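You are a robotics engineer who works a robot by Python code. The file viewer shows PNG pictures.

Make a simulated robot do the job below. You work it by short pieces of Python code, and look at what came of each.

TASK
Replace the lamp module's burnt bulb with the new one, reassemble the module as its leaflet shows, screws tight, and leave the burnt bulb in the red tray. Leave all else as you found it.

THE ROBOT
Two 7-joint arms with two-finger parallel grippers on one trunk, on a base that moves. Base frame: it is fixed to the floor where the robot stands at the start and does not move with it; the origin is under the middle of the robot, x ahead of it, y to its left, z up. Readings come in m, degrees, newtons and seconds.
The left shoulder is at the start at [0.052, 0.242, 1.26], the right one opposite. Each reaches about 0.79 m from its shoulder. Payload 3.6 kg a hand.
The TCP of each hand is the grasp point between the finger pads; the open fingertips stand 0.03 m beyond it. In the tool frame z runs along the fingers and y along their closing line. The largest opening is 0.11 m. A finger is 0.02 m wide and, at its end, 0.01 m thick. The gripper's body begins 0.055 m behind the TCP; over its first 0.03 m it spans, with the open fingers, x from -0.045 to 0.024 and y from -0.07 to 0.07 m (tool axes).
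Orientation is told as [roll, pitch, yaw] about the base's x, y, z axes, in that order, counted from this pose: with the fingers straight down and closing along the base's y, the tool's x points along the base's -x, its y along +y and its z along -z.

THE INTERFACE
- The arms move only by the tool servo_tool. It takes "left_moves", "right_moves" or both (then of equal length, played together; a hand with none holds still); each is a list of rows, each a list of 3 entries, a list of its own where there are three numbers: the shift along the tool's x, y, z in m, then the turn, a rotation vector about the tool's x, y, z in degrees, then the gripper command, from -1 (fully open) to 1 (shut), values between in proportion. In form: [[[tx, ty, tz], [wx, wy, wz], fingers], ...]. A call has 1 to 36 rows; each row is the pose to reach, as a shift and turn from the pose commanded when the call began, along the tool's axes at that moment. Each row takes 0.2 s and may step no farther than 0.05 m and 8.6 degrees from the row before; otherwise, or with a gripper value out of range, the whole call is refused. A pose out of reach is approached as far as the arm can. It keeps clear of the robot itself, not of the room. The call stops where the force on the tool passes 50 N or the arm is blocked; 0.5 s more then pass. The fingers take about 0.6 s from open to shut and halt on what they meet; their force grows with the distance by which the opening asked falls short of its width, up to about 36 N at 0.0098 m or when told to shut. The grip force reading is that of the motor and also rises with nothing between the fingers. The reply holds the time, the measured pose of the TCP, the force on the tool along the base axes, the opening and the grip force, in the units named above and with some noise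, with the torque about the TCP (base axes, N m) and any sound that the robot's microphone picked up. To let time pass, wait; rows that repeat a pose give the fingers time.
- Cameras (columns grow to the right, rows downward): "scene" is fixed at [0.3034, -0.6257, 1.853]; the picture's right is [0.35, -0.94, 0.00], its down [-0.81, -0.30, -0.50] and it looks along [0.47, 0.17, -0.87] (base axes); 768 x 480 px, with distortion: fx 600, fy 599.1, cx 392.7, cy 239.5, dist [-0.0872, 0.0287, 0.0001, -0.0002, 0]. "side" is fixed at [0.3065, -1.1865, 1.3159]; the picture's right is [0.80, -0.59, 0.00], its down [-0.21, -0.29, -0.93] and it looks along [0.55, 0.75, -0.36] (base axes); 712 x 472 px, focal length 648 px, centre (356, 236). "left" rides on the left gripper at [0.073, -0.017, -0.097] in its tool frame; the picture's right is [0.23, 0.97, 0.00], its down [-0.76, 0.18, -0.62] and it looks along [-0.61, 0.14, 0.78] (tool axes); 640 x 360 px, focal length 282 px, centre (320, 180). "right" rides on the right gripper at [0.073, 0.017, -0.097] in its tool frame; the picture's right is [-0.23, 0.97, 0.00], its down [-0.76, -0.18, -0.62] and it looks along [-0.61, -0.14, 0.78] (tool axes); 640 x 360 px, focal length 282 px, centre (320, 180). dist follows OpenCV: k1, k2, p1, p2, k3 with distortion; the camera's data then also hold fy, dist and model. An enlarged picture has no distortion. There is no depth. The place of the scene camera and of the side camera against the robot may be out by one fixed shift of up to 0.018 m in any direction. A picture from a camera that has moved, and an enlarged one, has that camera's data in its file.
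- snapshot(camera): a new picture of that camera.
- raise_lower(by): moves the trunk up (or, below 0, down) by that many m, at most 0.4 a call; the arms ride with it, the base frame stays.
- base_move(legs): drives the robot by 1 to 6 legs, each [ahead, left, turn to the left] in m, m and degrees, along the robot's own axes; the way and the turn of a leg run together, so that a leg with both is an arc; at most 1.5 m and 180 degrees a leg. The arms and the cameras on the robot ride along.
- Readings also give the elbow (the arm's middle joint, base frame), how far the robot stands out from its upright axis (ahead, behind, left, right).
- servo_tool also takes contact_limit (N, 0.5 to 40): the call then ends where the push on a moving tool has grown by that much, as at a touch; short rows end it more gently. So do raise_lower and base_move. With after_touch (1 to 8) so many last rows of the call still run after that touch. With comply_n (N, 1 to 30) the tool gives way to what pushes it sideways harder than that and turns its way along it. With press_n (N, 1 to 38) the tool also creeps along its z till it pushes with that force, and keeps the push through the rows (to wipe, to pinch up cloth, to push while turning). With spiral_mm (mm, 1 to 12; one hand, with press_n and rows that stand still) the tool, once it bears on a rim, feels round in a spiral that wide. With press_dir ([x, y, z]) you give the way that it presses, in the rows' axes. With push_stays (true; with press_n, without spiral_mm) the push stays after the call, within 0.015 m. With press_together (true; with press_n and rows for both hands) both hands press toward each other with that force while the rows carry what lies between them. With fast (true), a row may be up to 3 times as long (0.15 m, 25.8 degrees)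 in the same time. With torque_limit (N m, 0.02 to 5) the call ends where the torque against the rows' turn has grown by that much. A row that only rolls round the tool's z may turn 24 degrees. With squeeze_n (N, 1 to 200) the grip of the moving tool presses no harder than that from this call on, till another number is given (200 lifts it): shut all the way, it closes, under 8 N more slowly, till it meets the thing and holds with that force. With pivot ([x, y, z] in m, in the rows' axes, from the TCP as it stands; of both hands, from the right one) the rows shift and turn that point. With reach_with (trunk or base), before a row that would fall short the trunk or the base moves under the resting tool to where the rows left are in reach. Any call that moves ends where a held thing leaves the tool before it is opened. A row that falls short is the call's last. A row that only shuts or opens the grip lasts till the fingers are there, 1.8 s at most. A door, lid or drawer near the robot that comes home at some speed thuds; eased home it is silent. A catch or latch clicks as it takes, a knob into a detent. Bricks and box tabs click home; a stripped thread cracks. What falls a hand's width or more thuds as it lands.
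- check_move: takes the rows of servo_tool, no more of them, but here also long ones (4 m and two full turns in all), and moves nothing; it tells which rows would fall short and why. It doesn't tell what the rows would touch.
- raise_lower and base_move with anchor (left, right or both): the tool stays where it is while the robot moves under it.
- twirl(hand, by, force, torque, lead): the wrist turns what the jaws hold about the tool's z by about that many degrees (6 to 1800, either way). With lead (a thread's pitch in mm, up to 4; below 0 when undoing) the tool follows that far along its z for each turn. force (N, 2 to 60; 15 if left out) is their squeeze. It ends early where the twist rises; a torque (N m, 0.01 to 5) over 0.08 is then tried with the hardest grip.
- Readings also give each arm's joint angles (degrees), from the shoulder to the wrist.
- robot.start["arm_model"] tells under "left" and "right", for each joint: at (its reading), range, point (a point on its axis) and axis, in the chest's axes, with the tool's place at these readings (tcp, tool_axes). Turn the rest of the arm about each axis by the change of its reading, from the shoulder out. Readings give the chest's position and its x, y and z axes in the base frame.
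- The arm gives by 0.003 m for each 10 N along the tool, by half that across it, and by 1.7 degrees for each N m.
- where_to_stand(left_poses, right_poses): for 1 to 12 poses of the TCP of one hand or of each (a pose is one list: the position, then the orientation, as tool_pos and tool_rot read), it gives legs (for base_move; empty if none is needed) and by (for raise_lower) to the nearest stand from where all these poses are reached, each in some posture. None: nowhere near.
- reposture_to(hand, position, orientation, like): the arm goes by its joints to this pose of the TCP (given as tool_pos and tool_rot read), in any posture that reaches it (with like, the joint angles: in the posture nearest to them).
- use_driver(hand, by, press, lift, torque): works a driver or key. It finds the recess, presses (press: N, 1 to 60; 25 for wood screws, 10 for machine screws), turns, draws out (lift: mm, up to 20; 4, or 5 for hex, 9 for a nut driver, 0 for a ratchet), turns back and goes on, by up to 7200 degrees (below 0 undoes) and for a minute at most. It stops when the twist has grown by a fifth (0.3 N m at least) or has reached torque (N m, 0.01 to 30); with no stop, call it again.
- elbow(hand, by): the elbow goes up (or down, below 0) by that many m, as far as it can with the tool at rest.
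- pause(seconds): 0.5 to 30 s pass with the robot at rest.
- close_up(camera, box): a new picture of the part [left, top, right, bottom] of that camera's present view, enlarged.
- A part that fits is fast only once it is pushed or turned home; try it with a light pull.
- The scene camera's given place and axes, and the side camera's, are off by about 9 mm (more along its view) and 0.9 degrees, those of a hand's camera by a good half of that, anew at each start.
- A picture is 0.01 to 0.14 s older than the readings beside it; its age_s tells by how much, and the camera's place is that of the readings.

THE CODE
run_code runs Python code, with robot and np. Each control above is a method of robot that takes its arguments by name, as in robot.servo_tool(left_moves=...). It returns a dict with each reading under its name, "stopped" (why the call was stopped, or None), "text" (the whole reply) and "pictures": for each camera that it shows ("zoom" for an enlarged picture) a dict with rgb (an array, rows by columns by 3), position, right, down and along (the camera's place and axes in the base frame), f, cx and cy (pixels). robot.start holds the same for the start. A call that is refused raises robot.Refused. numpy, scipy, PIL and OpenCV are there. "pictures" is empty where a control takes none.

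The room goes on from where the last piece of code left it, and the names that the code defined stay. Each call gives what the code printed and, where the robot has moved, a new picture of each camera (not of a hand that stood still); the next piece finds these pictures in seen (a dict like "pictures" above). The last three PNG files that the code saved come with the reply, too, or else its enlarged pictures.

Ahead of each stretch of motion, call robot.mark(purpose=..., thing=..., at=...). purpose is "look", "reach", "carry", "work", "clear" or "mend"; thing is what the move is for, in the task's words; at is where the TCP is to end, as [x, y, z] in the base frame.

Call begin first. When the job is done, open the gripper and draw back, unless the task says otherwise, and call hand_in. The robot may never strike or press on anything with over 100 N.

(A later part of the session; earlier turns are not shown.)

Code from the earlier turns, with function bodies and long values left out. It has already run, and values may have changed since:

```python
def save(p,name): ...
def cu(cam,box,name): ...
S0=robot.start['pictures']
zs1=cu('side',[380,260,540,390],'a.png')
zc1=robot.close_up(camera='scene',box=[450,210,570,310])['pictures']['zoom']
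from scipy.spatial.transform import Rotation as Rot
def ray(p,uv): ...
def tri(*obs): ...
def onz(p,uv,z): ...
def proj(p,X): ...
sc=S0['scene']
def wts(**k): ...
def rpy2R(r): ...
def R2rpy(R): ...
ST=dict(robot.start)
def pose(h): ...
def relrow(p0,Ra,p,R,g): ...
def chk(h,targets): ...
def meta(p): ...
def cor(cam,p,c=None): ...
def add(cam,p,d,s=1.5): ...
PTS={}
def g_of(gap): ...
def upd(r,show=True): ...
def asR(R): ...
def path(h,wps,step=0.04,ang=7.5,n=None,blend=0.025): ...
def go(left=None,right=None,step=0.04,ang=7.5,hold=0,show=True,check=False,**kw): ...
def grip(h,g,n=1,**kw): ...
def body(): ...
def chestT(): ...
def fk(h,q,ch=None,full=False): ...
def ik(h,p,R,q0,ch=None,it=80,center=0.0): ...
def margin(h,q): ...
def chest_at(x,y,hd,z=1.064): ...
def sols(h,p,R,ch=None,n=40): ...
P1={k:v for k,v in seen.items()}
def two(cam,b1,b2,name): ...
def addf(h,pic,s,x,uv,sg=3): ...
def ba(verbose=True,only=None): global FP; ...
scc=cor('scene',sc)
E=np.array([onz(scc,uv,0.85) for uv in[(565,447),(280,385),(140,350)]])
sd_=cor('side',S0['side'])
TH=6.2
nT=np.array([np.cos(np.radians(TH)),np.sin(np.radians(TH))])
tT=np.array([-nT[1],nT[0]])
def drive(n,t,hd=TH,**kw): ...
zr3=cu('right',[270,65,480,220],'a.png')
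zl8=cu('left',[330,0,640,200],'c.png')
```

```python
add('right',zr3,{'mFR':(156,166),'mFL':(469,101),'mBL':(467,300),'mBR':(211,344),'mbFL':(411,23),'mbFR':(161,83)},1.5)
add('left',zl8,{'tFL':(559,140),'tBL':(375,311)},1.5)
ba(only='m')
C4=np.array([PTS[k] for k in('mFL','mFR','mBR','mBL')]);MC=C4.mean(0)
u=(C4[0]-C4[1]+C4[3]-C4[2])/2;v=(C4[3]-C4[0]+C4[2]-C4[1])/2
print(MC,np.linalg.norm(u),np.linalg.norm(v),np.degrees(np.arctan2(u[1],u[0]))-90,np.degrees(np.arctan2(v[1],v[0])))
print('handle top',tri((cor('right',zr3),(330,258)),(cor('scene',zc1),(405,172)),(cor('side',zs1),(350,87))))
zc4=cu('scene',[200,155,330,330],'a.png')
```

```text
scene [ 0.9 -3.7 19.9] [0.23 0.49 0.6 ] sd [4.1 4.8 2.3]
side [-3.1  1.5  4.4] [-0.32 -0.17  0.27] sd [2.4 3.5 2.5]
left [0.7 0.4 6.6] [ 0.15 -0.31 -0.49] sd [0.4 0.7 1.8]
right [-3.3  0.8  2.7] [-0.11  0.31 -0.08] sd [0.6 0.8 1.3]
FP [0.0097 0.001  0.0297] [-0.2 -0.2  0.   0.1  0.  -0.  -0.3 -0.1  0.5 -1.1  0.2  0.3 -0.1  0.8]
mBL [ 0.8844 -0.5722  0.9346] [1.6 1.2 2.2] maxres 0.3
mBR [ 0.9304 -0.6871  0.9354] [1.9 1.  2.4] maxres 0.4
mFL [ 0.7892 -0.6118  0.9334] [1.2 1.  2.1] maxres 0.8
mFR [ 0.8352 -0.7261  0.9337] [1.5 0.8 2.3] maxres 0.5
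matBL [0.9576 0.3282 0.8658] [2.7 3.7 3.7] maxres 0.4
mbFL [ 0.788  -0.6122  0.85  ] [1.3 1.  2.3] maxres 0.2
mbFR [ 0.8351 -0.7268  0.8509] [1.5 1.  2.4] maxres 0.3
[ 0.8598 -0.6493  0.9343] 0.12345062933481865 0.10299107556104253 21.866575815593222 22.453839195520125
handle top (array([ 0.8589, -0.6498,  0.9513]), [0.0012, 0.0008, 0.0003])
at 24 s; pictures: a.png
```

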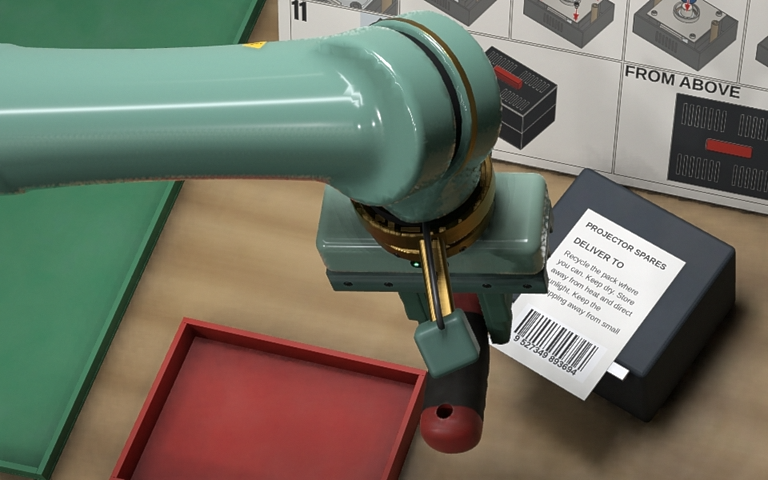

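```python
MY=22.2;M0=np.array([0.8594,-0.6495]);TZ=0.850
def W(n,t,z): return np.array([*(n*nT+t*tT),z])
def Mz(z,a=0,b=0):
    c,s=np.cos(np.radians(MY)),np.sin(np.radians(MY));return np.array([M0[0]+c*a-s*b,M0[1]+s*a+c*b,z])
_go=go
def ok(**k):
    t=_go(check=True,**k)
    if 'every row' not in t: print('CHECK:',t);return False
    return True
def qpath(h,wps,ch=None):
    q=np.array(ST[h+'_joint angles'],float)
    for p,R,g in wps:
        q,e=ik(h,p,R,q,ch);print(np.round(p,3),q.round(0),'err %.4f'%e,'m %.0f'%margin(h,q))
qpath('right',[(Mz(1.03),[0,0,112.2],0),(Mz(0.967),[0,0,112.2],0),(Mz(1.04),[0,0,112.2],0),(W(0.585,-0.78,1.02),[0,0,112.2],0),(W(0.585,-0.78,0.925),[0,0,112.2],0)])
robot.mark(purpose='reach',thing='lamp module lid',at=list(Mz(0.967)))
w=[(Mz(1.02),[0,0,112.2],g_of(0.04)),(Mz(0.99),[0,0,112.2],None)]
go(right=w)
zr4=cu('right',[160,0,520,240],'a.png')
```

```text
[ 0.859 -0.65   1.03 ] [ 114.   29.  -72.   77.  152. -147.    4.] err 0.0000 m 12
[ 0.859 -0.65   0.967] [ 103.   30.  -67.   83.  141. -144.    2.] err 0.0000 m 20
[ 0.859 -0.65   1.04 ] [ 115.   28.  -73.   76.  154. -148.    4.] err 0.0000 m 10
[ 0.666 -0.712  1.02 ] [ 121.   56.  -75.  128.  164. -134.   21.] err 0.0000 m 0
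[ 0.666 -0.712  0.925] [ 101.   58.  -73.  135.  142. -126.   16.] err 0.0000 m 9
t 28.0 stopped: None
  left [0.6584, -0.3436, 1.0391] [-0.4, 0.1, 18.8] F [-1.2, 0.2, 0.1] T [-0.01, 0.05, 0.0] gap 0.0264 35.5 q [137.0, 40.2, -93.4, 117.0, 157.1, -114.9, 127.7] elb [0.5404, -0.078, 1.1957]
  right [0.8596, -0.6527, 0.9885] [0.2, 0.1, 112.2] F [-1.1, 0.4, 0.8] T [0.01, -0.01, -0.03] gap 0.0399 0.2 q [109.7, 30.6, -74.4, 81.0, 143.4, -138.5, -2.0] elb [0.6866, -0.8636, 1.089]
  > right joints allow a turn about the tool's z of: [220.0, -190.0]
at 28 s; pictures: scene, right, side, a.png
```

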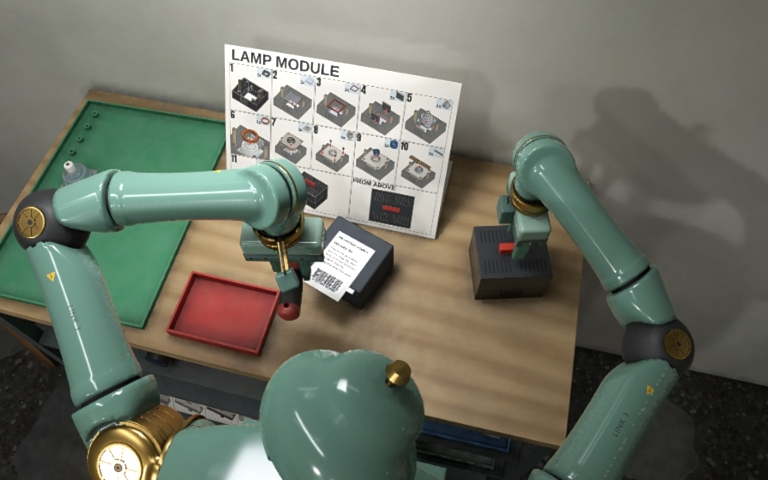

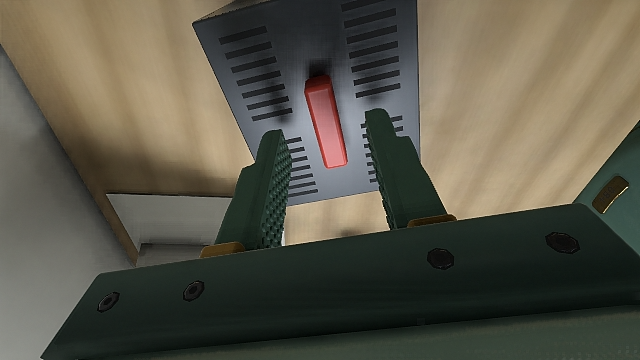

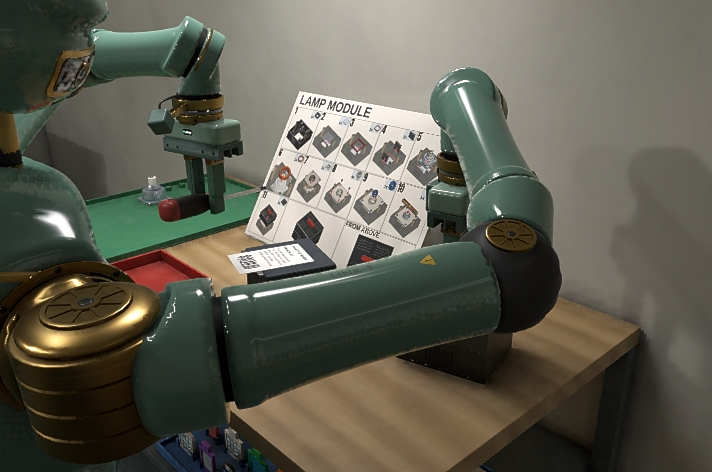

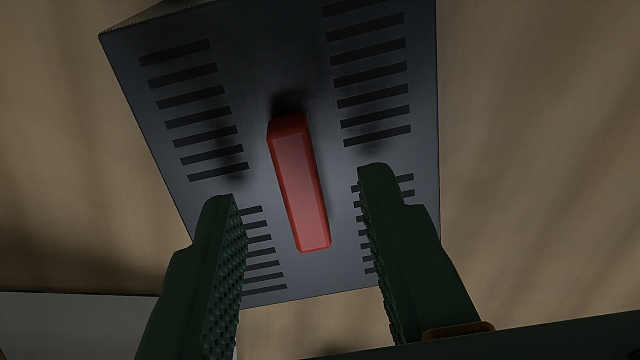

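```python
add('right',zr4,{'mBR':(99,35)},1.5)
ba(False)
rc=cor('right',zr4)
hp=np.array([onz(rc,uv,0.9505) for uv in[(268,137),(307,131),(330,246),(299,252)]]);print(hp,hp.mean(0))
C4=np.array([PTS[k] for k in('mFL','mFR','mBR','mBL')]);print(C4,C4.mean(0))
e=[onz(rc,uv,0.9343) for uv in[(436,5),(440,230),(99,35),(190,240)]];print(np.degrees(np.arctan2(*(e[1]-e[0])[1::-1])),np.degrees(np.arctan2(*(e[3]-e[2])[1::-1])))
M0=(hp.mean(0)[:2]+C4.mean(0)[:2])/2;print(M0)
go(right=[(Mz(0.968),[0,0,112.2],g_of(0.03))],step=0.012)
grip('right',1.0)
LID0=pose('right')
robot.mark(purpose='carry',thing='lamp module lid',at=list(W(0.585,-0.78,0.925)))
go(right=[(LID0[0]+[0,0,0.015],None,None)],step=0.004,hold=2)
```

```text
[[ 0.8744 -0.6717  0.9505]
 [ 0.8624 -0.6756  0.9505]
 [ 0.8456 -0.6331  0.9505]
 [ 0.8568 -0.6285  0.9505]] [ 0.8598 -0.6522  0.9505]
[[ 0.7895 -0.6127  0.9321]
 [ 0.8356 -0.7271  0.9324]
 [ 0.9305 -0.6886  0.9341]
 [ 0.8848 -0.5731  0.9332]] [ 0.8601 -0.6504  0.9329]
112.28053104862205 111.49263758274844
[ 0.86   -0.6513]
t 29.4 stopped: None
  left [0.6585, -0.3436, 1.0391] [-0.4, 0.1, 18.8] F [0.5, -1.6, -1.3] T [0.02, 0.03, -0.01] gap 0.0264 35.7 q [137.0, 40.2, -93.4, 117.0, 157.1, -114.9, 127.7] elb [0.5404, -0.078, 1.1957]
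  right [0.8605, -0.6501, 0.9691] [-0.1, -0.3, 112.0] F [0.5, 0.1, -0.3] T [0.02, 0.0, 0.02] gap 0.0301 0.0 q [106.4, 30.9, -73.0, 82.3, 139.5, -136.3, -3.3] elb [0.6879, -0.8672, 1.0762]
  > right joints allow a turn about the tool's z of: [220.0, -190.0]
t 29.9 stopped: None
  left [0.6586, -0.3434, 1.0389] [-0.4, 0.1, 18.8] F [0.1, -0.2, -1.5] T [-0.01, 0.02, 0.01] gap 0.0264 36.0 q [137.0, 40.2, -93.4, 117.0, 157.1, -114.9, 127.7] elb [0.5404, -0.078, 1.1957]
  right [0.861, -0.6501, 0.9691] [0.0, -0.3, 112.0] F [2.0, 0.4, 1.1] T [0.05, 0.03, -0.01] gap 0.0132 36.1 q [106.4, 30.9, -73.0, 82.1, 139.6, -136.3, -3.3] elb [0.6879, -0.8672, 1.0762]
  > right joints allow a turn about the tool's z of: [220.0, -190.0]
t 31.5 stopped: None
  left [0.6588, -0.3436, 1.039] [-0.4, 0.2, 18.8] F [0.1, 0.7, -0.6] T [-0.01, 0.04, -0.05] gap 0.0264 36.1 q [137.0, 40.2, -93.4, 117.0, 157.1, -114.9, 127.7] elb [0.5404, -0.078, 1.1957]
  right [0.8614, -0.6502, 0.9832] [0.0, -0.3, 112.0] F [0.4, 0.5, -5.7] T [0.0, 0.0, -0.02] gap 0.0132 35.5 q [108.9, 30.6, -74.0, 81.3, 142.2, -137.3, -2.7] elb [0.6893, -0.8668, 1.089]
  > right joints allow a turn about the tool's z of: [220.0, -190.0]
at 32 s; pictures: scene, right, side
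```

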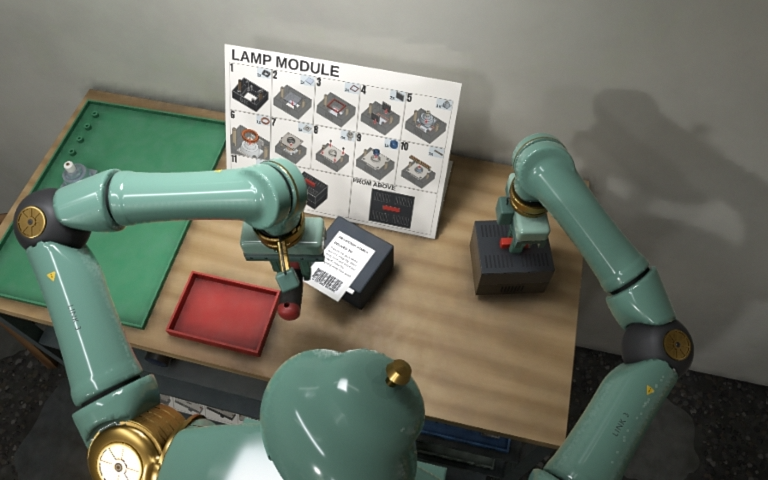

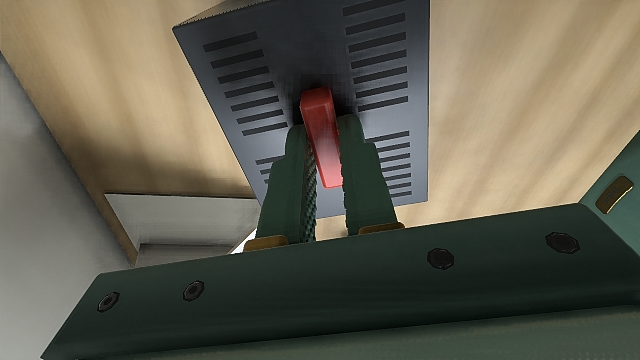

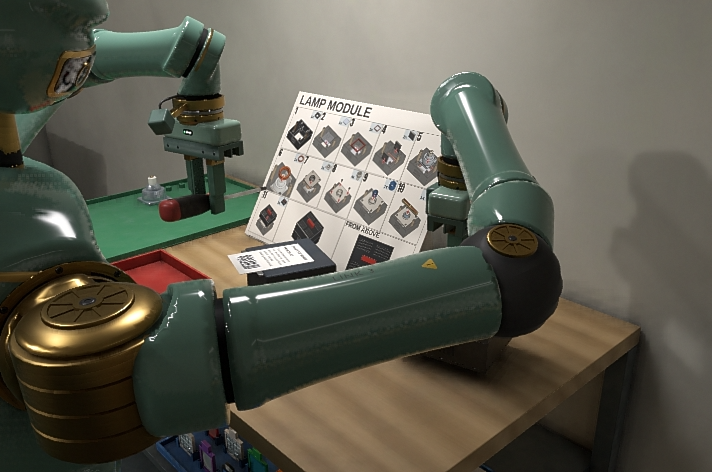

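```python
a=cu('scene',[450,210,570,310],'a.png')
b=cu('side',[400,300,540,400],'b.png')
```

```text
at 32 s; pictures: a.png, b.png
```

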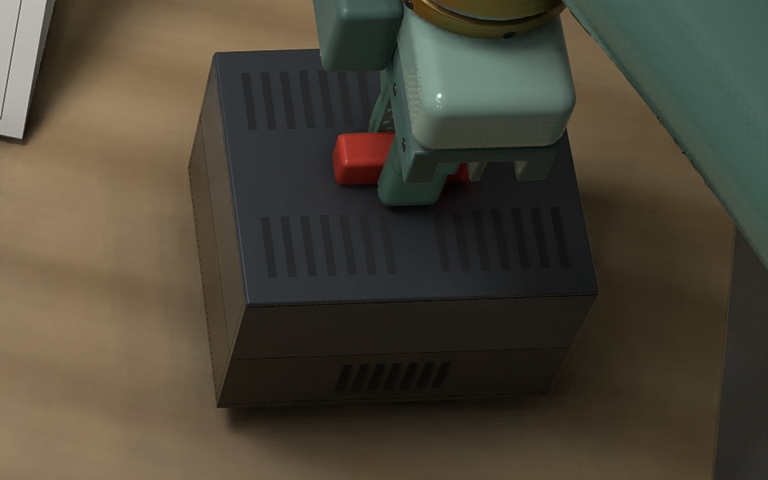

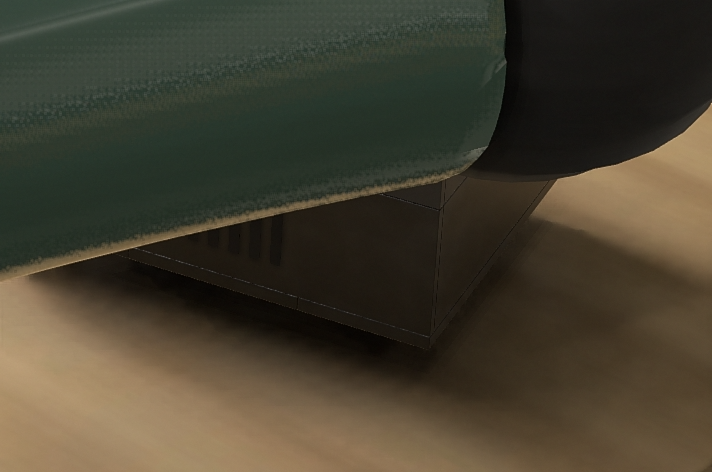

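```python
M0_START=LID0[0][:2].copy()
print('module n,t',M0_START@nT,M0_START@tT)
scc=cor('scene',sc);sd_=cor('side',S0['side'])
zb=robot.close_up(camera='scene',box=[290,205,410,315])['pictures']['zoom'];zbc=cor('scene',zb)
def nt(p): return np.array([p[:2]@nT,p[:2]@tT,p[2]])
for n,uv,z in[('box top R',(574,178),.92),('box top F',(425,380),.92),('box bot F',(433,455),.85),('box bot R',(574,265),.85),('label c',(333,420),.921),('label c2',(172,325),.921)]: print(n,nt(onz(zbc,uv,z)))
print(nt(PTS['tFR']),nt(PTS['tBR']))
M0=W(0.750,-0.755,0)[:2];MY=22.0
def holdpose(back=0,th=40,btip=0.041,ztip=0.8625):
    R=rpy2R([0,-(90-th),MY-90]);tip=Mz(ztip,0,btip);return tip-R[:,2]*(0.03+back),R
p,R=holdpose();print(p,R)
qpath('left',[(W(0.545,-0.47,0.98),[0,0,-30],0),(W(0.545,-0.47,0.95),[0,0,-84],0),(W(0.545,-0.47,0.882),[0,0,-84],0),(W(0.60,-0.53,1.0),[0,-10,-80],0),(*holdpose(0.09),0),(*holdpose(0.0),0)])
q,e=ik('left',*holdpose(),[120,20,-90,90,120,-100,40],center=10);print(q,e,[nt(x) for x in fk('left',q,None,True)[2]])
```

```text
module n,t 0.7857535988356781 -0.7392849869412879
box top R [ 0.753 -0.535  0.92 ]
box top F [ 0.652  -0.4998  0.92  ]
box bot F [ 0.6509 -0.5002  0.85  ]
box bot R [ 0.75  -0.536  0.85 ]
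label c [ 0.627  -0.4701  0.921 ]
label c2 [ 0.6512 -0.3975  0.921 ]
[ 0.5245 -0.3558  0.8725] [ 0.6428 -0.3554  0.8724]
[ 0.8032 -0.6103  0.8818] [[-0.2408  0.9272  0.287 ]
 [ 0.596   0.3746 -0.7103]
 [-0.766   0.     -0.6428]]
[ 0.593 -0.408  0.98 ] [ 122.   30.  -83.  131.  148. -113.  103.] err 0.0000 m 13
[ 0.593 -0.408  0.95 ] [ 107.   28.  -74.  133.  147. -127.   61.] err 0.0000 m 11
[ 0.593 -0.408  0.882] [  94.   29.  -77.  135.  133. -128.   60.] err 0.0000 m 9
[ 0.654 -0.462  1.   ] [ 107.   21.  -67.  117.  144. -126.   56.] err 0.0000 m 20
[ 0.777 -0.546  0.94 ] [  65.    7.  -40.  107.   88. -101.   24.] err 0.0000 m 30
[ 0.803 -0.61   0.882] [ 60.  -4. -43.  92.  74. -92.  12.] err 0.0000 m 19
[ 83.2523  10.6181 -73.1556  92.4193  82.614  -61.3934  18.71  ] 4.755486283443711e-16 [array([ 0.3069, -0.3832,  1.0648]), array([ 0.3069, -0.3152,  1.0648]), array([ 0.3917, -0.2979,  1.0294]), array([ 0.5979, -0.2848,  0.9526]), array([ 0.6464, -0.3679,  0.9617]), array([ 0.6929, -0.5535,  1.0039]), array([ 0.7044, -0.594 ,  0.9685])]
at 32 s; pictures: 071_zoom.png
```

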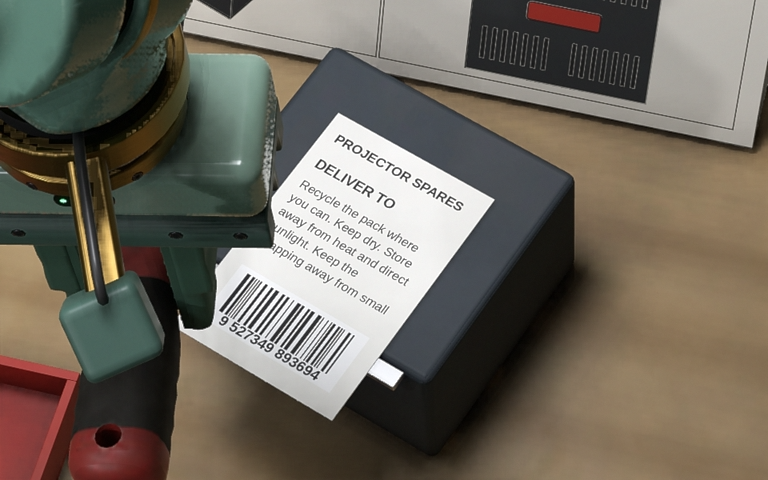

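```python
M0=W(0.755,-0.77,0)[:2]
robot.mark(purpose='mend',thing='lamp module: set it down and free the left hand to hold its base',at=list(Mz(0.969)))
wl=[(W(0.56,-0.47,0.99),[0,0,-60],None),(W(0.545,-0.48,0.95),[0,0,-84],None),(W(0.545,-0.48,0.895),None,None)]
wr=[(Mz(0.981),[0,0,112],None),(Mz(0.9695),None,None)]
go(left=wl,right=wr,hold=1)
robot.mark(purpose='carry',thing='screwdriver',at=list(W(0.545,-0.48,0.882)))
go(left=[(W(0.545,-0.48,0.879),[0,0,-84],None)],step=0.003,contact_limit=2.5)
```

```text
t 35.5 stopped: None
  left [0.5928, -0.4163, 0.8946] [-0.1, 0.2, -83.8] F [0.4, 0.1, -0.3] T [0.02, -0.03, 0.0] gap 0.0264 36.0 q [95.9, 26.8, -75.9, 134.1, 137.1, -129.6, 63.0] elb [0.6099, -0.1373, 1.0218]
  right [0.834, -0.6833, 0.9701] [0.1, 0.1, 112.1] F [-0.2, -0.1, -6.5] T [0.02, 0.03, 0.0] gap 0.0132 36.4 q [107.3, 39.0, -74.5, 92.3, 142.4, -135.4, -1.4] elb [0.6718, -0.9079, 1.0786]
  > left joints allow a turn about the tool's z of: [260.0, -190.0]
  > right joints allow a turn about the tool's z of: [220.0, -190.0]
t 37.2 stopped: None
  left [0.5945, -0.4192, 0.8801] [-0.1, -0.2, -84.4] F [-0.1, -0.7, -0.5] T [0.03, -0.02, 0.01] gap 0.0264 35.9 q [93.1, 26.6, -76.6, 134.1, 133.6, -129.5, 61.9] elb [0.6114, -0.1364, 1.0036]
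  right [0.8341, -0.6832, 0.97] [0.2, 0.1, 112.1] F [0.0, -0.7, -6.3] T [0.0, 0.01, 0.0] gap 0.0132 35.9 q [107.3, 39.0, -74.5, 92.2, 142.5, -135.4, -1.4] elb [0.6699, -0.9041, 1.0798]
  > left joints allow a turn about the tool's z of: [260.0, -190.0]
at 37 s; pictures: scene, right, left, side
```

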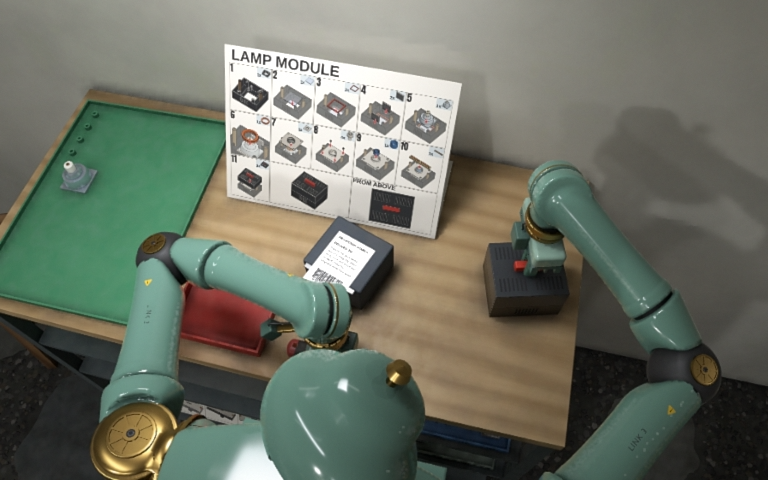

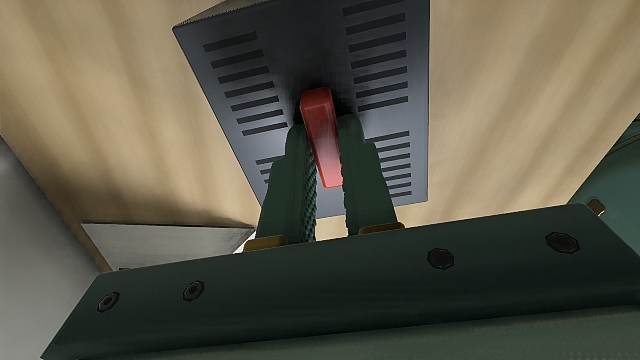

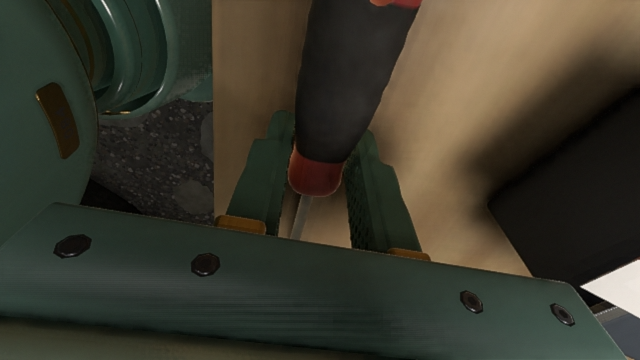

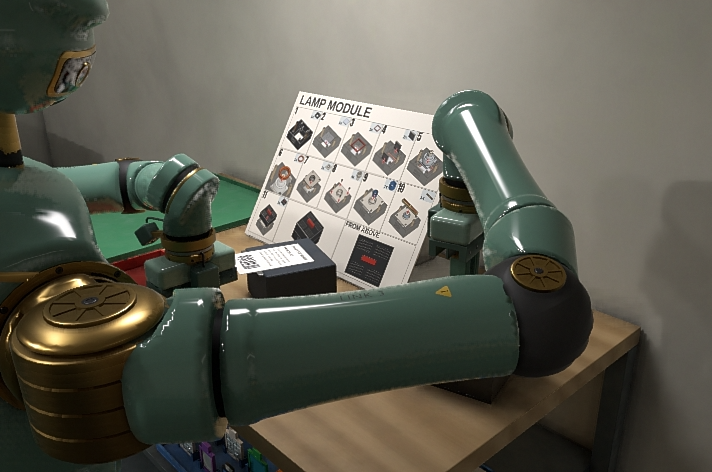

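```python
pl,Rl=pose('left');pr,Rr=pose('right')
go(left=[(pl-[0,0,0.006],None,None)],step=0.0015,contact_limit=2.5)
go(right=[(pr-[0,0,0.0015],None,None)],hold=2)
zl9=cu('left',[0,0,320,200],'a.png')
```

```text
t 38.2 stopped: stopped in row 2 (left hand): the force on the tool changed by as much as was asked; the commanded pose now lies on the row's line, as far along as the tool got
  left [0.5945, -0.4196, 0.8802] [-0.1, -0.2, -84.4] F [0.3, 0.9, -0.5] T [-0.02, 0.01, 0.01] gap 0.0264 36.3 q [93.1, 26.5, -76.6, 134.0, 133.6, -129.4, 61.9] elb [0.6126, -0.1372, 1.0065]
  right [0.834, -0.6832, 0.9699] [0.2, 0.1, 112.1] F [-0.5, -0.2, -5.8] T [0.0, 0.0, 0.0] gap 0.0132 36.0 q [107.3, 39.0, -74.5, 92.2, 142.5, -135.4, -1.4] elb [0.6699, -0.9041, 1.0798]
  > left joints allow a turn about the tool's z of: [260.0, -200.0]
  > stopped in row 2 (left hand): the force on the tool changed by as much as was asked; the commanded pose now lies on the row's line, as far along as the tool got
t 39.2 stopped: None
  left [0.5945, -0.4195, 0.8802] [-0.1, -0.2, -84.4] F [0.0, 0.0, -0.2] T [0.01, 0.0, -0.02] gap 0.0264 36.2 q [93.1, 26.5, -76.6, 134.0, 133.6, -129.4, 61.9] elb [0.6126, -0.1372, 1.0065]
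  right [0.8339, -0.6835, 0.9704] [0.1, 0.0, 112.1] F [0.5, -0.4, -4.7] T [0.09, -0.03, -0.03] gap 0.0132 36.6 q [107.2, 39.0, -74.4, 92.4, 142.3, -135.3, -1.4] elb [0.6699, -0.9041, 1.0798]
  > right joints allow a turn about the tool's z of: [220.0, -190.0]
at 39 s; pictures: scene, side, a.png
```

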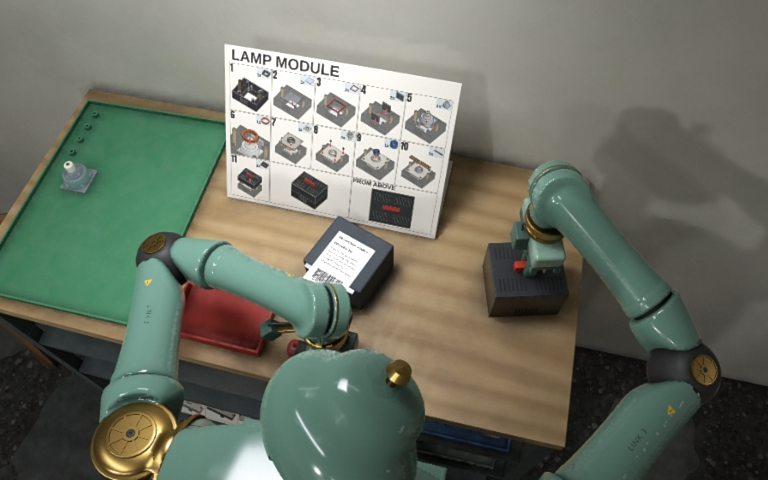

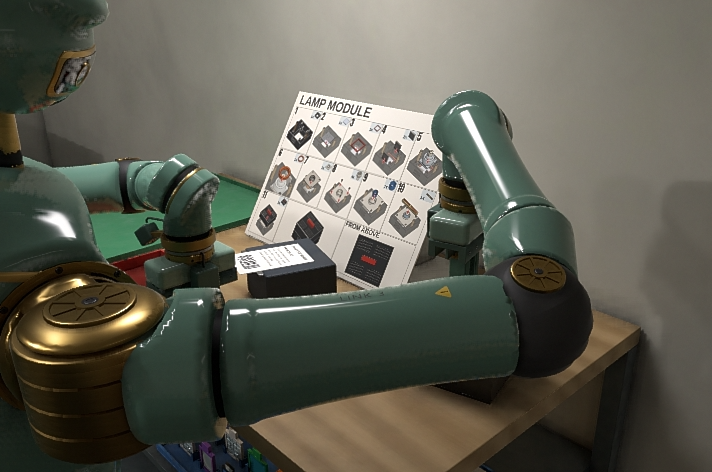

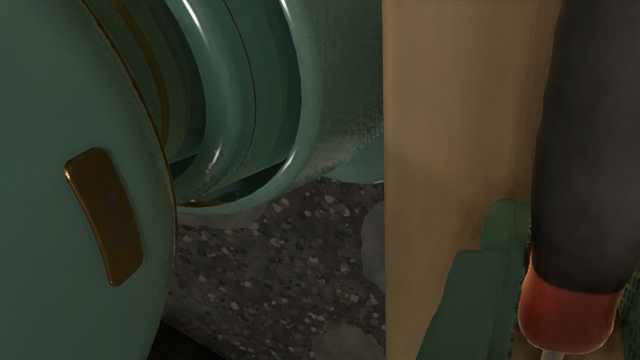

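```python
DRV_TMP=pose('left')
def swivel(h,p,R,q0,ch=None,rngs=range(-8,9)):
    out=[]
    q,e=ik(h,p,R,q0,ch)
    for sgn in(1,-1):
        qq=q.copy()
        for i in range(14):
            P,Rt,pts,axs=fk(h,qq,ch,True);J=np.concatenate([np.cross(axs,P-pts).T,0.2*axs.T]);nv=np.linalg.svd(J)[2][-1]
            if i==0: ref=nv*sgn
            nv=nv*np.sign(nv@ref);ref=nv
            qn,e=ik(h,p,R,qq+nv*14,ch)
            if e>1e-4 or np.abs(qn-qq).max()<2:break
            qq=qn;out.append((sgn*(i+1),qq))
    out.append((0,q));out.sort(key=lambda x:x[0])
    for i,qq in out: print(i,qq.round(0),'m %.0f'%margin(h,qq),'elb',nt(fk(h,qq,ch,True)[2][3]).round(2))
M0=np.array(ST['right_tool_pos'][:2])
p,R=holdpose()
swivel('left',p,R,[83,10,-73,92,82,-61,18])
```

```text
-6 [  51.  -21.  -26.   89.   64. -107.    2.] m 2 elb [ 0.49 -0.44  0.85]
-5 [  55.  -14.  -33.   89.   68. -100.    6.] m 9 elb [ 0.51 -0.41  0.85]
-4 [ 60.  -8. -41.  89.  72. -93.  10.] m 15 elb [ 0.53 -0.38  0.86]
-3 [ 65.  -3. -48.  89.  75. -85.  12.] m 20 elb [ 0.55 -0.35  0.88]
-2 [ 71.   2. -56.  89.  78. -77.  14.] m 25 elb [ 0.57 -0.33  0.9 ]
-1 [ 77.   5. -65.  89.  80. -69.  16.] m 28 elb [ 0.59 -0.31  0.92]
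0 [ 84.   8. -73.  89.  83. -61.  18.] m 31 elb [ 0.6  -0.3   0.95]
1 [ 90.   9. -82.  89.  85. -53.  19.] m 32 elb [ 0.61 -0.29  0.99]
2 [ 97.  10. -90.  89.  87. -45.  20.] m 33 elb [ 0.62 -0.29  1.02]
3 [104.   9. -99.  89.  89. -36.  20.] m 32 elb [ 0.62 -0.29  1.05]
4 [ 111.    8. -107.   89.   92.  -28.   20.] m 31 elb [ 0.62 -0.3   1.08]
5 [ 117.    5. -115.   89.   96.  -20.   18.] m 28 elb [ 0.62 -0.31  1.11]
6 [ 122.    3. -122.   89.  103.  -13.   14.] m 25 elb [ 0.61 -0.33  1.14]
7 [ 125.    1. -126.   89.  111.   -8.    7.] m 21 elb [ 0.61 -0.33  1.15]
8 [ 126.   -1. -128.   89.  121.   -6.   -2.] m 19 elb [ 0.61 -0.34  1.16]
9 [ 127.   -1. -129.   89.  131.   -5.  -11.] m 18 elb [ 0.6  -0.34  1.16]
10 [ 128.   -2. -130.   89.  141.   -4.  -21.] m 17 elb [ 0.6  -0.35  1.16]
11 [ 128.   -2. -131.   89.  151.   -4.  -30.] m 13 elb [ 0.6  -0.35  1.17]
12 [ 129.   -3. -131.   89.  161.   -3.  -40.] m 3 elb [ 0.6  -0.35  1.17]
13 [ 129.   -3. -131.   89.  164.   -3.  -43.] m 0 elb [ 0.6  -0.35  1.17]
at 39 s; pictures: none, as the robot has not moved
```

```python
robot.mark(purpose='clear',thing='screwdriver',at=list(DRV_TMP[0]+[0,0,0.1]))
grip('left',g_of(0.05))
robot.mark(purpose='reach',thing='lamp module base',at=list(holdpose()[0]))
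p,R=holdpose()
uB=np.array([-np.sin(np.radians(MY)),np.cos(np.radians(MY)),0]);vB=np.array([uB[1],-uB[0],0])
w=[(DRV_TMP[0]+[0,0,0.07],None,None),(W(0.60,-0.54,1.02),[0,-15,-78],-1),(p+[0,0,0.125]+0.03*uB,R,-1)]
pr,Rr=pose('right')
go(left=w,right=[(pr-[0,0,0.0015],None,None)])
print(nt(np.array(ST['left_elbow'])))
```

```text
t 39.8 stopped: None
  left [0.5949, -0.4193, 0.8801] [0.1, -0.1, -84.3] F [0.0, -0.4, 0.5] T [0.01, 0.01, 0.01] gap 0.0493 0.2 q [93.2, 26.5, -76.8, 134.0, 133.5, -129.4, 62.0] elb [0.6126, -0.1372, 1.0065]
  right [0.8339, -0.6836, 0.9704] [0.1, 0.0, 112.1] F [0.4, 0.3, -4.1] T [0.07, -0.03, -0.02] gap 0.0132 35.7 q [107.2, 39.0, -74.4, 92.3, 142.3, -135.3, -1.5] elb [0.6699, -0.9041, 1.0798]
  > left joints allow a turn about the tool's z of: [260.0, -200.0]
t 42.5 stopped: None
  left [0.7977, -0.5963, 1.0078] [0.2, -49.8, -68.1] F [0.4, -0.6, 0.5] T [-0.04, -0.01, -0.04] gap 0.1098 0.1 q [78.4, -1.7, -42.4, 95.7, 90.9, -102.8, 29.5] elb [0.6242, -0.2789, 0.9379]
  right [0.8335, -0.6835, 0.9701] [0.0, -0.3, 111.9] F [1.4, 0.2, -0.1] T [0.23, 0.1, -0.03] gap 0.0132 36.5 q [107.2, 39.1, -74.2, 92.4, 142.4, -135.1, -1.5] elb [0.6698, -0.9067, 1.077]
  > left joints allow a turn about the tool's z of: [200.0, -140.0]
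  > right joints allow a turn about the tool's z of: [220.0, -190.0]
[ 0.5904 -0.3447  0.9379]
at 42 s; pictures: scene, left, side
```

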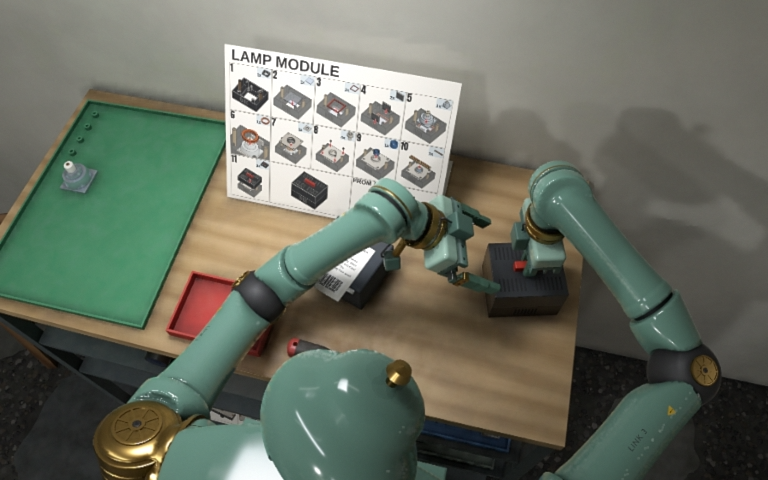

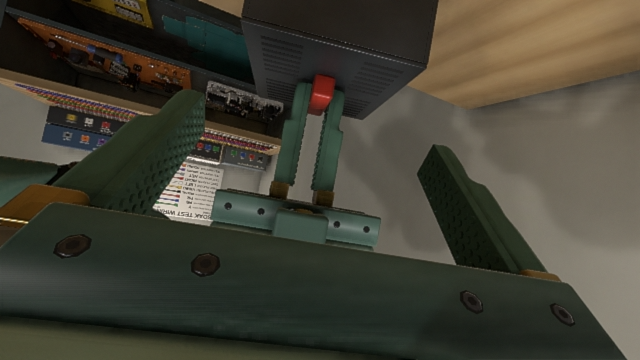

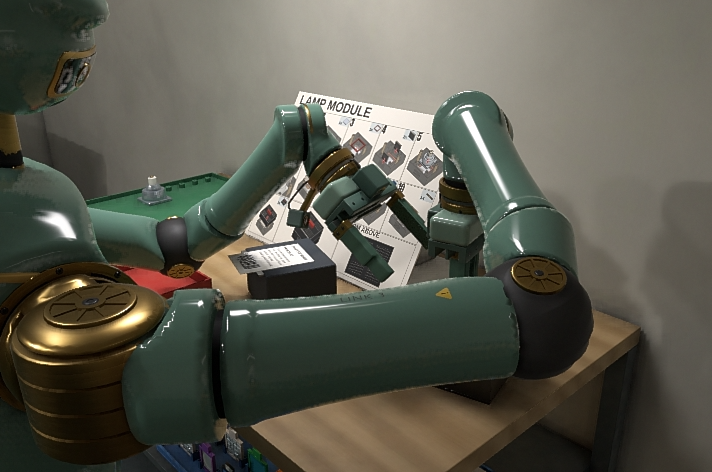

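```python
def sim(h,wps,step=0.04,ang=7.5,verbose=True):
    p0,Ra=pose(h);q=np.array(ST[h+'_joint angles'],float);zs=[];ms=[];es=[]
    for t,w,g in path(h,wps,step,ang):
        q,e=ik(h,p0+Ra@np.array(t),Ra@Rot.from_rotvec(w,degrees=True).as_matrix(),q)
        zs.append(fk(h,q,None,True)[2][3]);ms.append(margin(h,q));es.append(e)
    zs=np.array(zs);i=zs[:,2].argmin()
    if verbose: print('sim',h,'min elbow',nt(zs[i]).round(3),'end elbow',nt(zs[-1]).round(3),'margin %.0f'%min(ms),'err %.4f'%max(es),'q',q.round(0))
    return zs[:,2].min(),min(ms),max(es)
upd(robot.elbow(hand='left',by=0.25))
zl10=cu('left',[220,0,460,135],'a.png')
p,R=holdpose()
sim('left',[(p+[0,0,0.06]+0.008*uB,R,-1),(p,R,-1)])
```

```text
t 44.3 stopped: None
  left [0.7972, -0.5966, 1.0075] [0.4, -50.0, -68.1] F [-0.2, 0.6, -0.7] T [0.0, 0.05, -0.01] gap 0.1098 0.0 q [128.9, 13.5, -106.6, 95.6, 115.9, -32.3, 13.3] elb [0.6199, -0.2046, 1.1762]
  right [0.8331, -0.6827, 0.97] [0.0, -0.2, 111.9] F [-0.3, -1.0, 0.1] T [0.27, 0.08, 0.01] gap 0.0132 35.9 q [106.5, 39.0, -74.1, 92.2, 141.9, -135.0, -1.8] elb [0.6701, -0.9064, 1.077]
sim left min elbow [ 0.613 -0.316  1.118] end elbow [ 0.613 -0.316  1.118] margin 28 err 0.0000 q [ 118.    5. -117.   89.   99.  -18.   16.]
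at 44 s; pictures: scene, side, a.png
```

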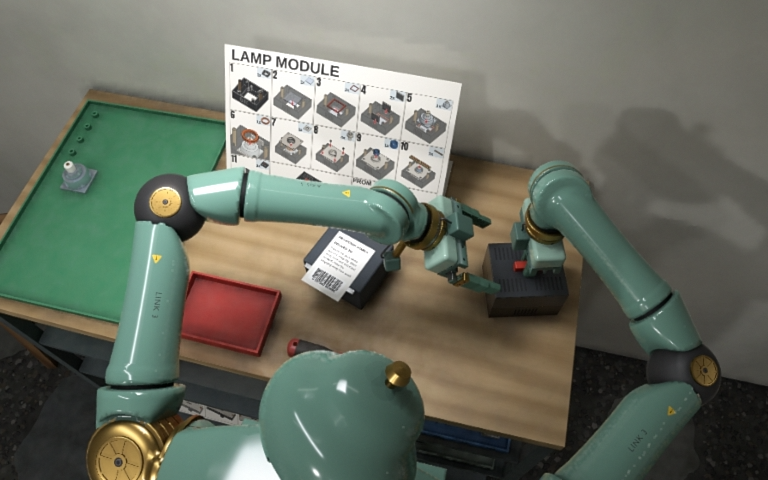

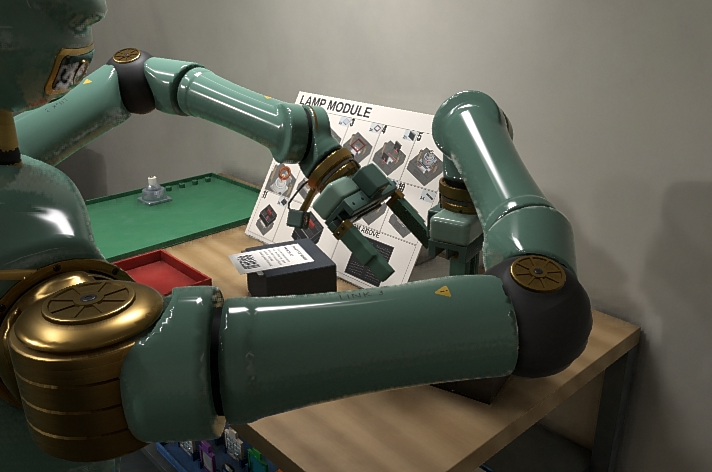

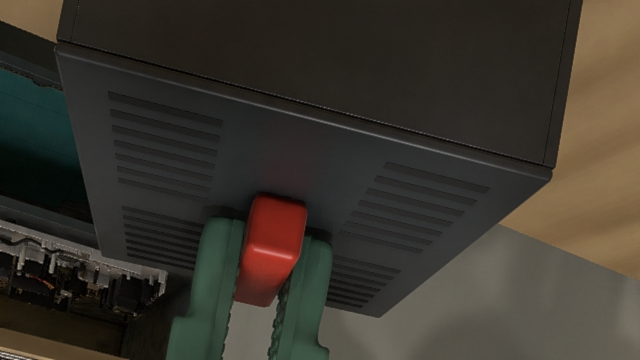

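```python
zc5=cu('scene',[465,230,585,330],'a.png')
lc=cor('left',zl10)
for z in(0.932,0.934):
    Q=np.array([onz(lc,uv,z) for uv in[(55,52),(100,254),(380,317),(552,179)]]);print(Q,Q.mean(0),np.linalg.norm(Q[0]-Q[3]),np.linalg.norm(Q[0]-Q[1]))
    print([(round((x[:2]-M0)@vB[:2],4),round((x[:2]-M0)@uB[:2],4)) for x in Q])
print(M0,ST['right_tool_pos'])
```

```text
[[ 0.7646 -0.6515  0.932 ]
 [ 0.8119 -0.7711  0.932 ]
 [ 0.9124 -0.7315  0.932 ]
 [ 0.863  -0.6113  0.932 ]] [ 0.838  -0.6913  0.932 ] 0.1063018371708049 0.12867408347351791
[(np.float64(-0.0523), np.float64(0.0557)), (np.float64(-0.0532), np.float64(-0.073)), (np.float64(0.0548), np.float64(-0.0739)), (np.float64(0.054), np.float64(0.056))]
[[ 0.764  -0.6477  0.934 ]
 [ 0.8102 -0.7644  0.934 ]
 [ 0.9082 -0.7257  0.934 ]
 [ 0.86   -0.6085  0.934 ]] [ 0.8356 -0.6866  0.934 ] 0.10369575027157825 0.12551952046562243
[(np.float64(-0.0514), np.float64(0.0594)), (np.float64(-0.0523), np.float64(-0.0661)), (np.float64(0.053), np.float64(-0.067)), (np.float64(0.0523), np.float64(0.0598))]
[ 0.8339 -0.6835] [0.8331, -0.6827, 0.97]
at 44 s; pictures: a.png
```

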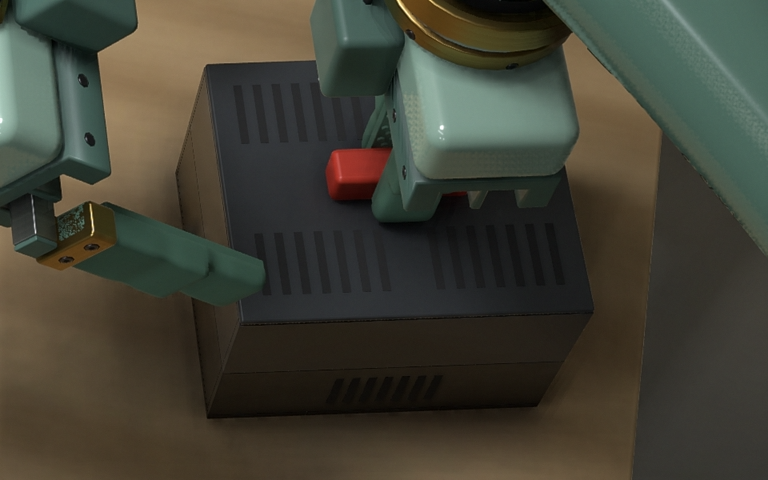

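```python
M0=M0-0.002*uB[:2]+0.0004*vB[:2];MY=21.9
uB=np.array([-np.sin(np.radians(MY)),np.cos(np.radians(MY)),0]);vB=np.array([uB[1],-uB[0],0])
p,R=holdpose()
go(left=[(p+[0,0,0.086]+0.004*uB,R,-1)],step=0.02)
print('err a,b,z',(pose('left')[0]-p)@vB,(pose('left')[0]-p)@uB,(pose('left')[0]-p)[2])
if abs((pose('left')[0]-p)@vB)<0.0018:
    go(left=[(p+[0,0,0.075]+0.004*uB,R,-1),(p+[0,0,0.02],R,-1)],step=0.006,contact_limit=4)
zs5=cu('side',[290,230,480,350],'a.png')
```

```text
t 45.5 stopped: None
  left [0.8102, -0.6222, 0.9673] [-0.4, -49.9, -67.7] F [0.7, 0.6, -0.4] T [-0.01, -0.05, 0.02] gap 0.1098 0.0 q [126.5, 8.1, -109.0, 90.7, 114.0, -28.8, 12.5] elb [0.6378, -0.2325, 1.1558]
  right [0.8341, -0.6831, 0.9689] [0.0, -0.2, 111.9] F [-0.3, -1.0, -0.5] T [0.16, 0.13, 0.0] gap 0.0132 36.2 q [108.4, 39.3, -74.6, 92.6, 143.5, -135.6, -0.9] elb [0.6724, -0.9078, 1.0767]
  > left joints allow a turn about the tool's z of: [190.0, -200.0]
err a,b,z 0.0004709418069955166 0.0037341383399613717 0.08551637170940385
t 48.7 stopped: None
  left [0.8107, -0.6258, 0.901] [-0.1, -50.2, -68.1] F [-0.3, 0.6, 0.1] T [0.01, -0.01, 0.01] gap 0.1098 0.0 q [122.3, 5.5, -115.9, 90.3, 104.2, -19.1, 14.3] elb [0.6413, -0.2464, 1.1296]
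  right [0.834, -0.683, 0.9689] [0.0, -0.2, 111.9] F [0.0, 0.2, -0.5] T [0.17, 0.08, 0.04] gap 0.0132 35.6 q [108.7, 39.3, -74.6, 92.7, 143.8, -135.7, -0.8] elb [0.6699, -0.9086, 1.0731]
  > left joints allow a turn about the tool's z of: [190.0, -210.0]
at 49 s; pictures: scene, left, side, a.png
```

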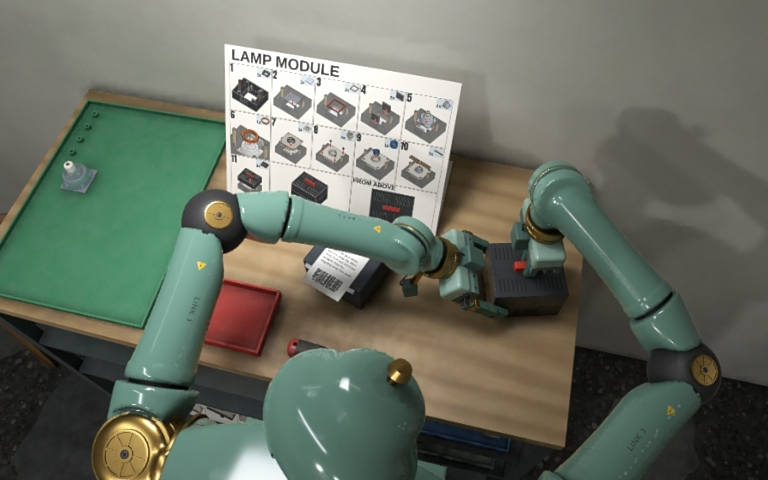

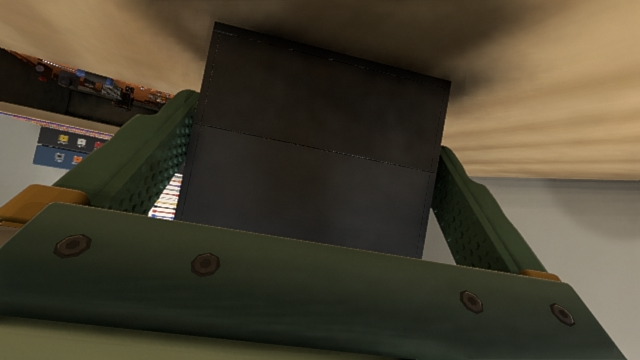

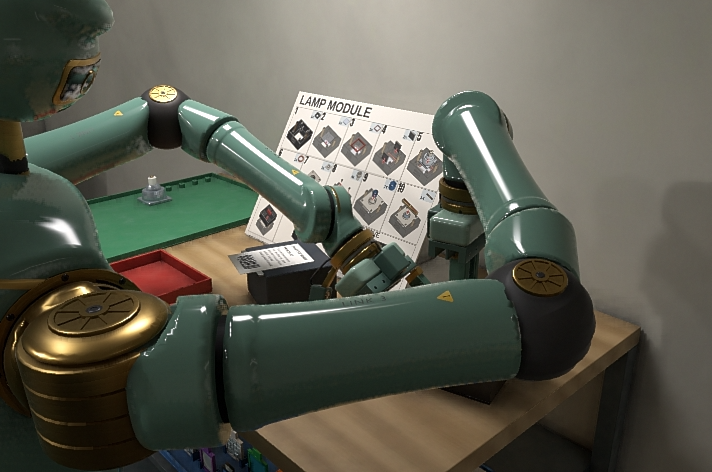

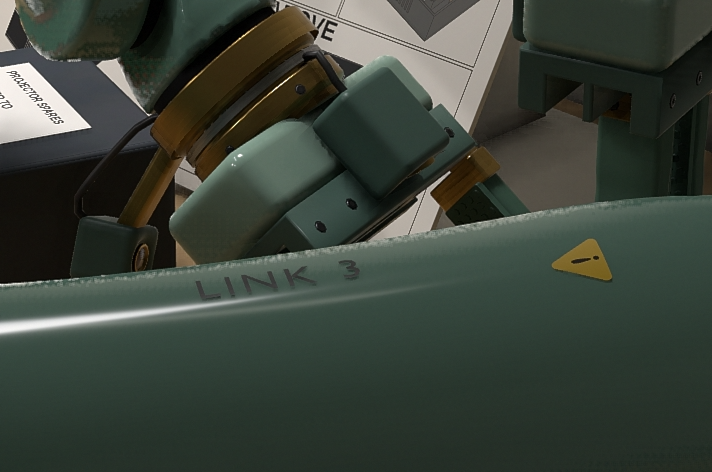

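```python
def onplane(p,uv,P0,N):
    o,d=ray(p,uv);return o+d*((P0-o)@N)/(d@N)
def ab(x): return np.array([(x[:2]-M0)@vB[:2],(x[:2]-M0)@uB[:2],x[2]])
lc=cor('left',seen['left'])
for uv in[(215,22),(451,82),(200,124),(436,172)]: print(ab(onplane(lc,uv,Mz(0.9,0,0.062),uB)))
p,R=holdpose()
go(left=[(p,R,-1)],step=0.005,contact_limit=4)
zc6=cu('scene',[390,230,560,340],'a.png')
```

```text
[-0.0523  0.062   0.8502]
[0.0503 0.062  0.8501]
[-0.0501  0.062   0.8913]
[0.0506 0.062  0.8908]
t 50.2 stopped: None
  left [0.8117, -0.6264, 0.8815] [-0.1, -50.2, -68.2] F [-0.6, -0.2, 0.2] T [0.0, 0.02, 0.02] gap 0.1098 0.0 q [120.5, 4.5, -117.4, 89.4, 101.1, -17.0, 15.3] elb [0.6479, -0.2483, 1.12]
  right [0.834, -0.683, 0.9689] [0.0, -0.2, 111.9] F [-0.5, -0.3, -0.5] T [0.16, 0.06, 0.02] gap 0.0132 35.9 q [108.7, 39.3, -74.6, 92.7, 143.8, -135.7, -0.7] elb [0.6699, -0.9086, 1.0731]
  > left joints allow a turn about the tool's z of: [190.0, -210.0]
at 50 s; pictures: scene, left, side, a.png
```

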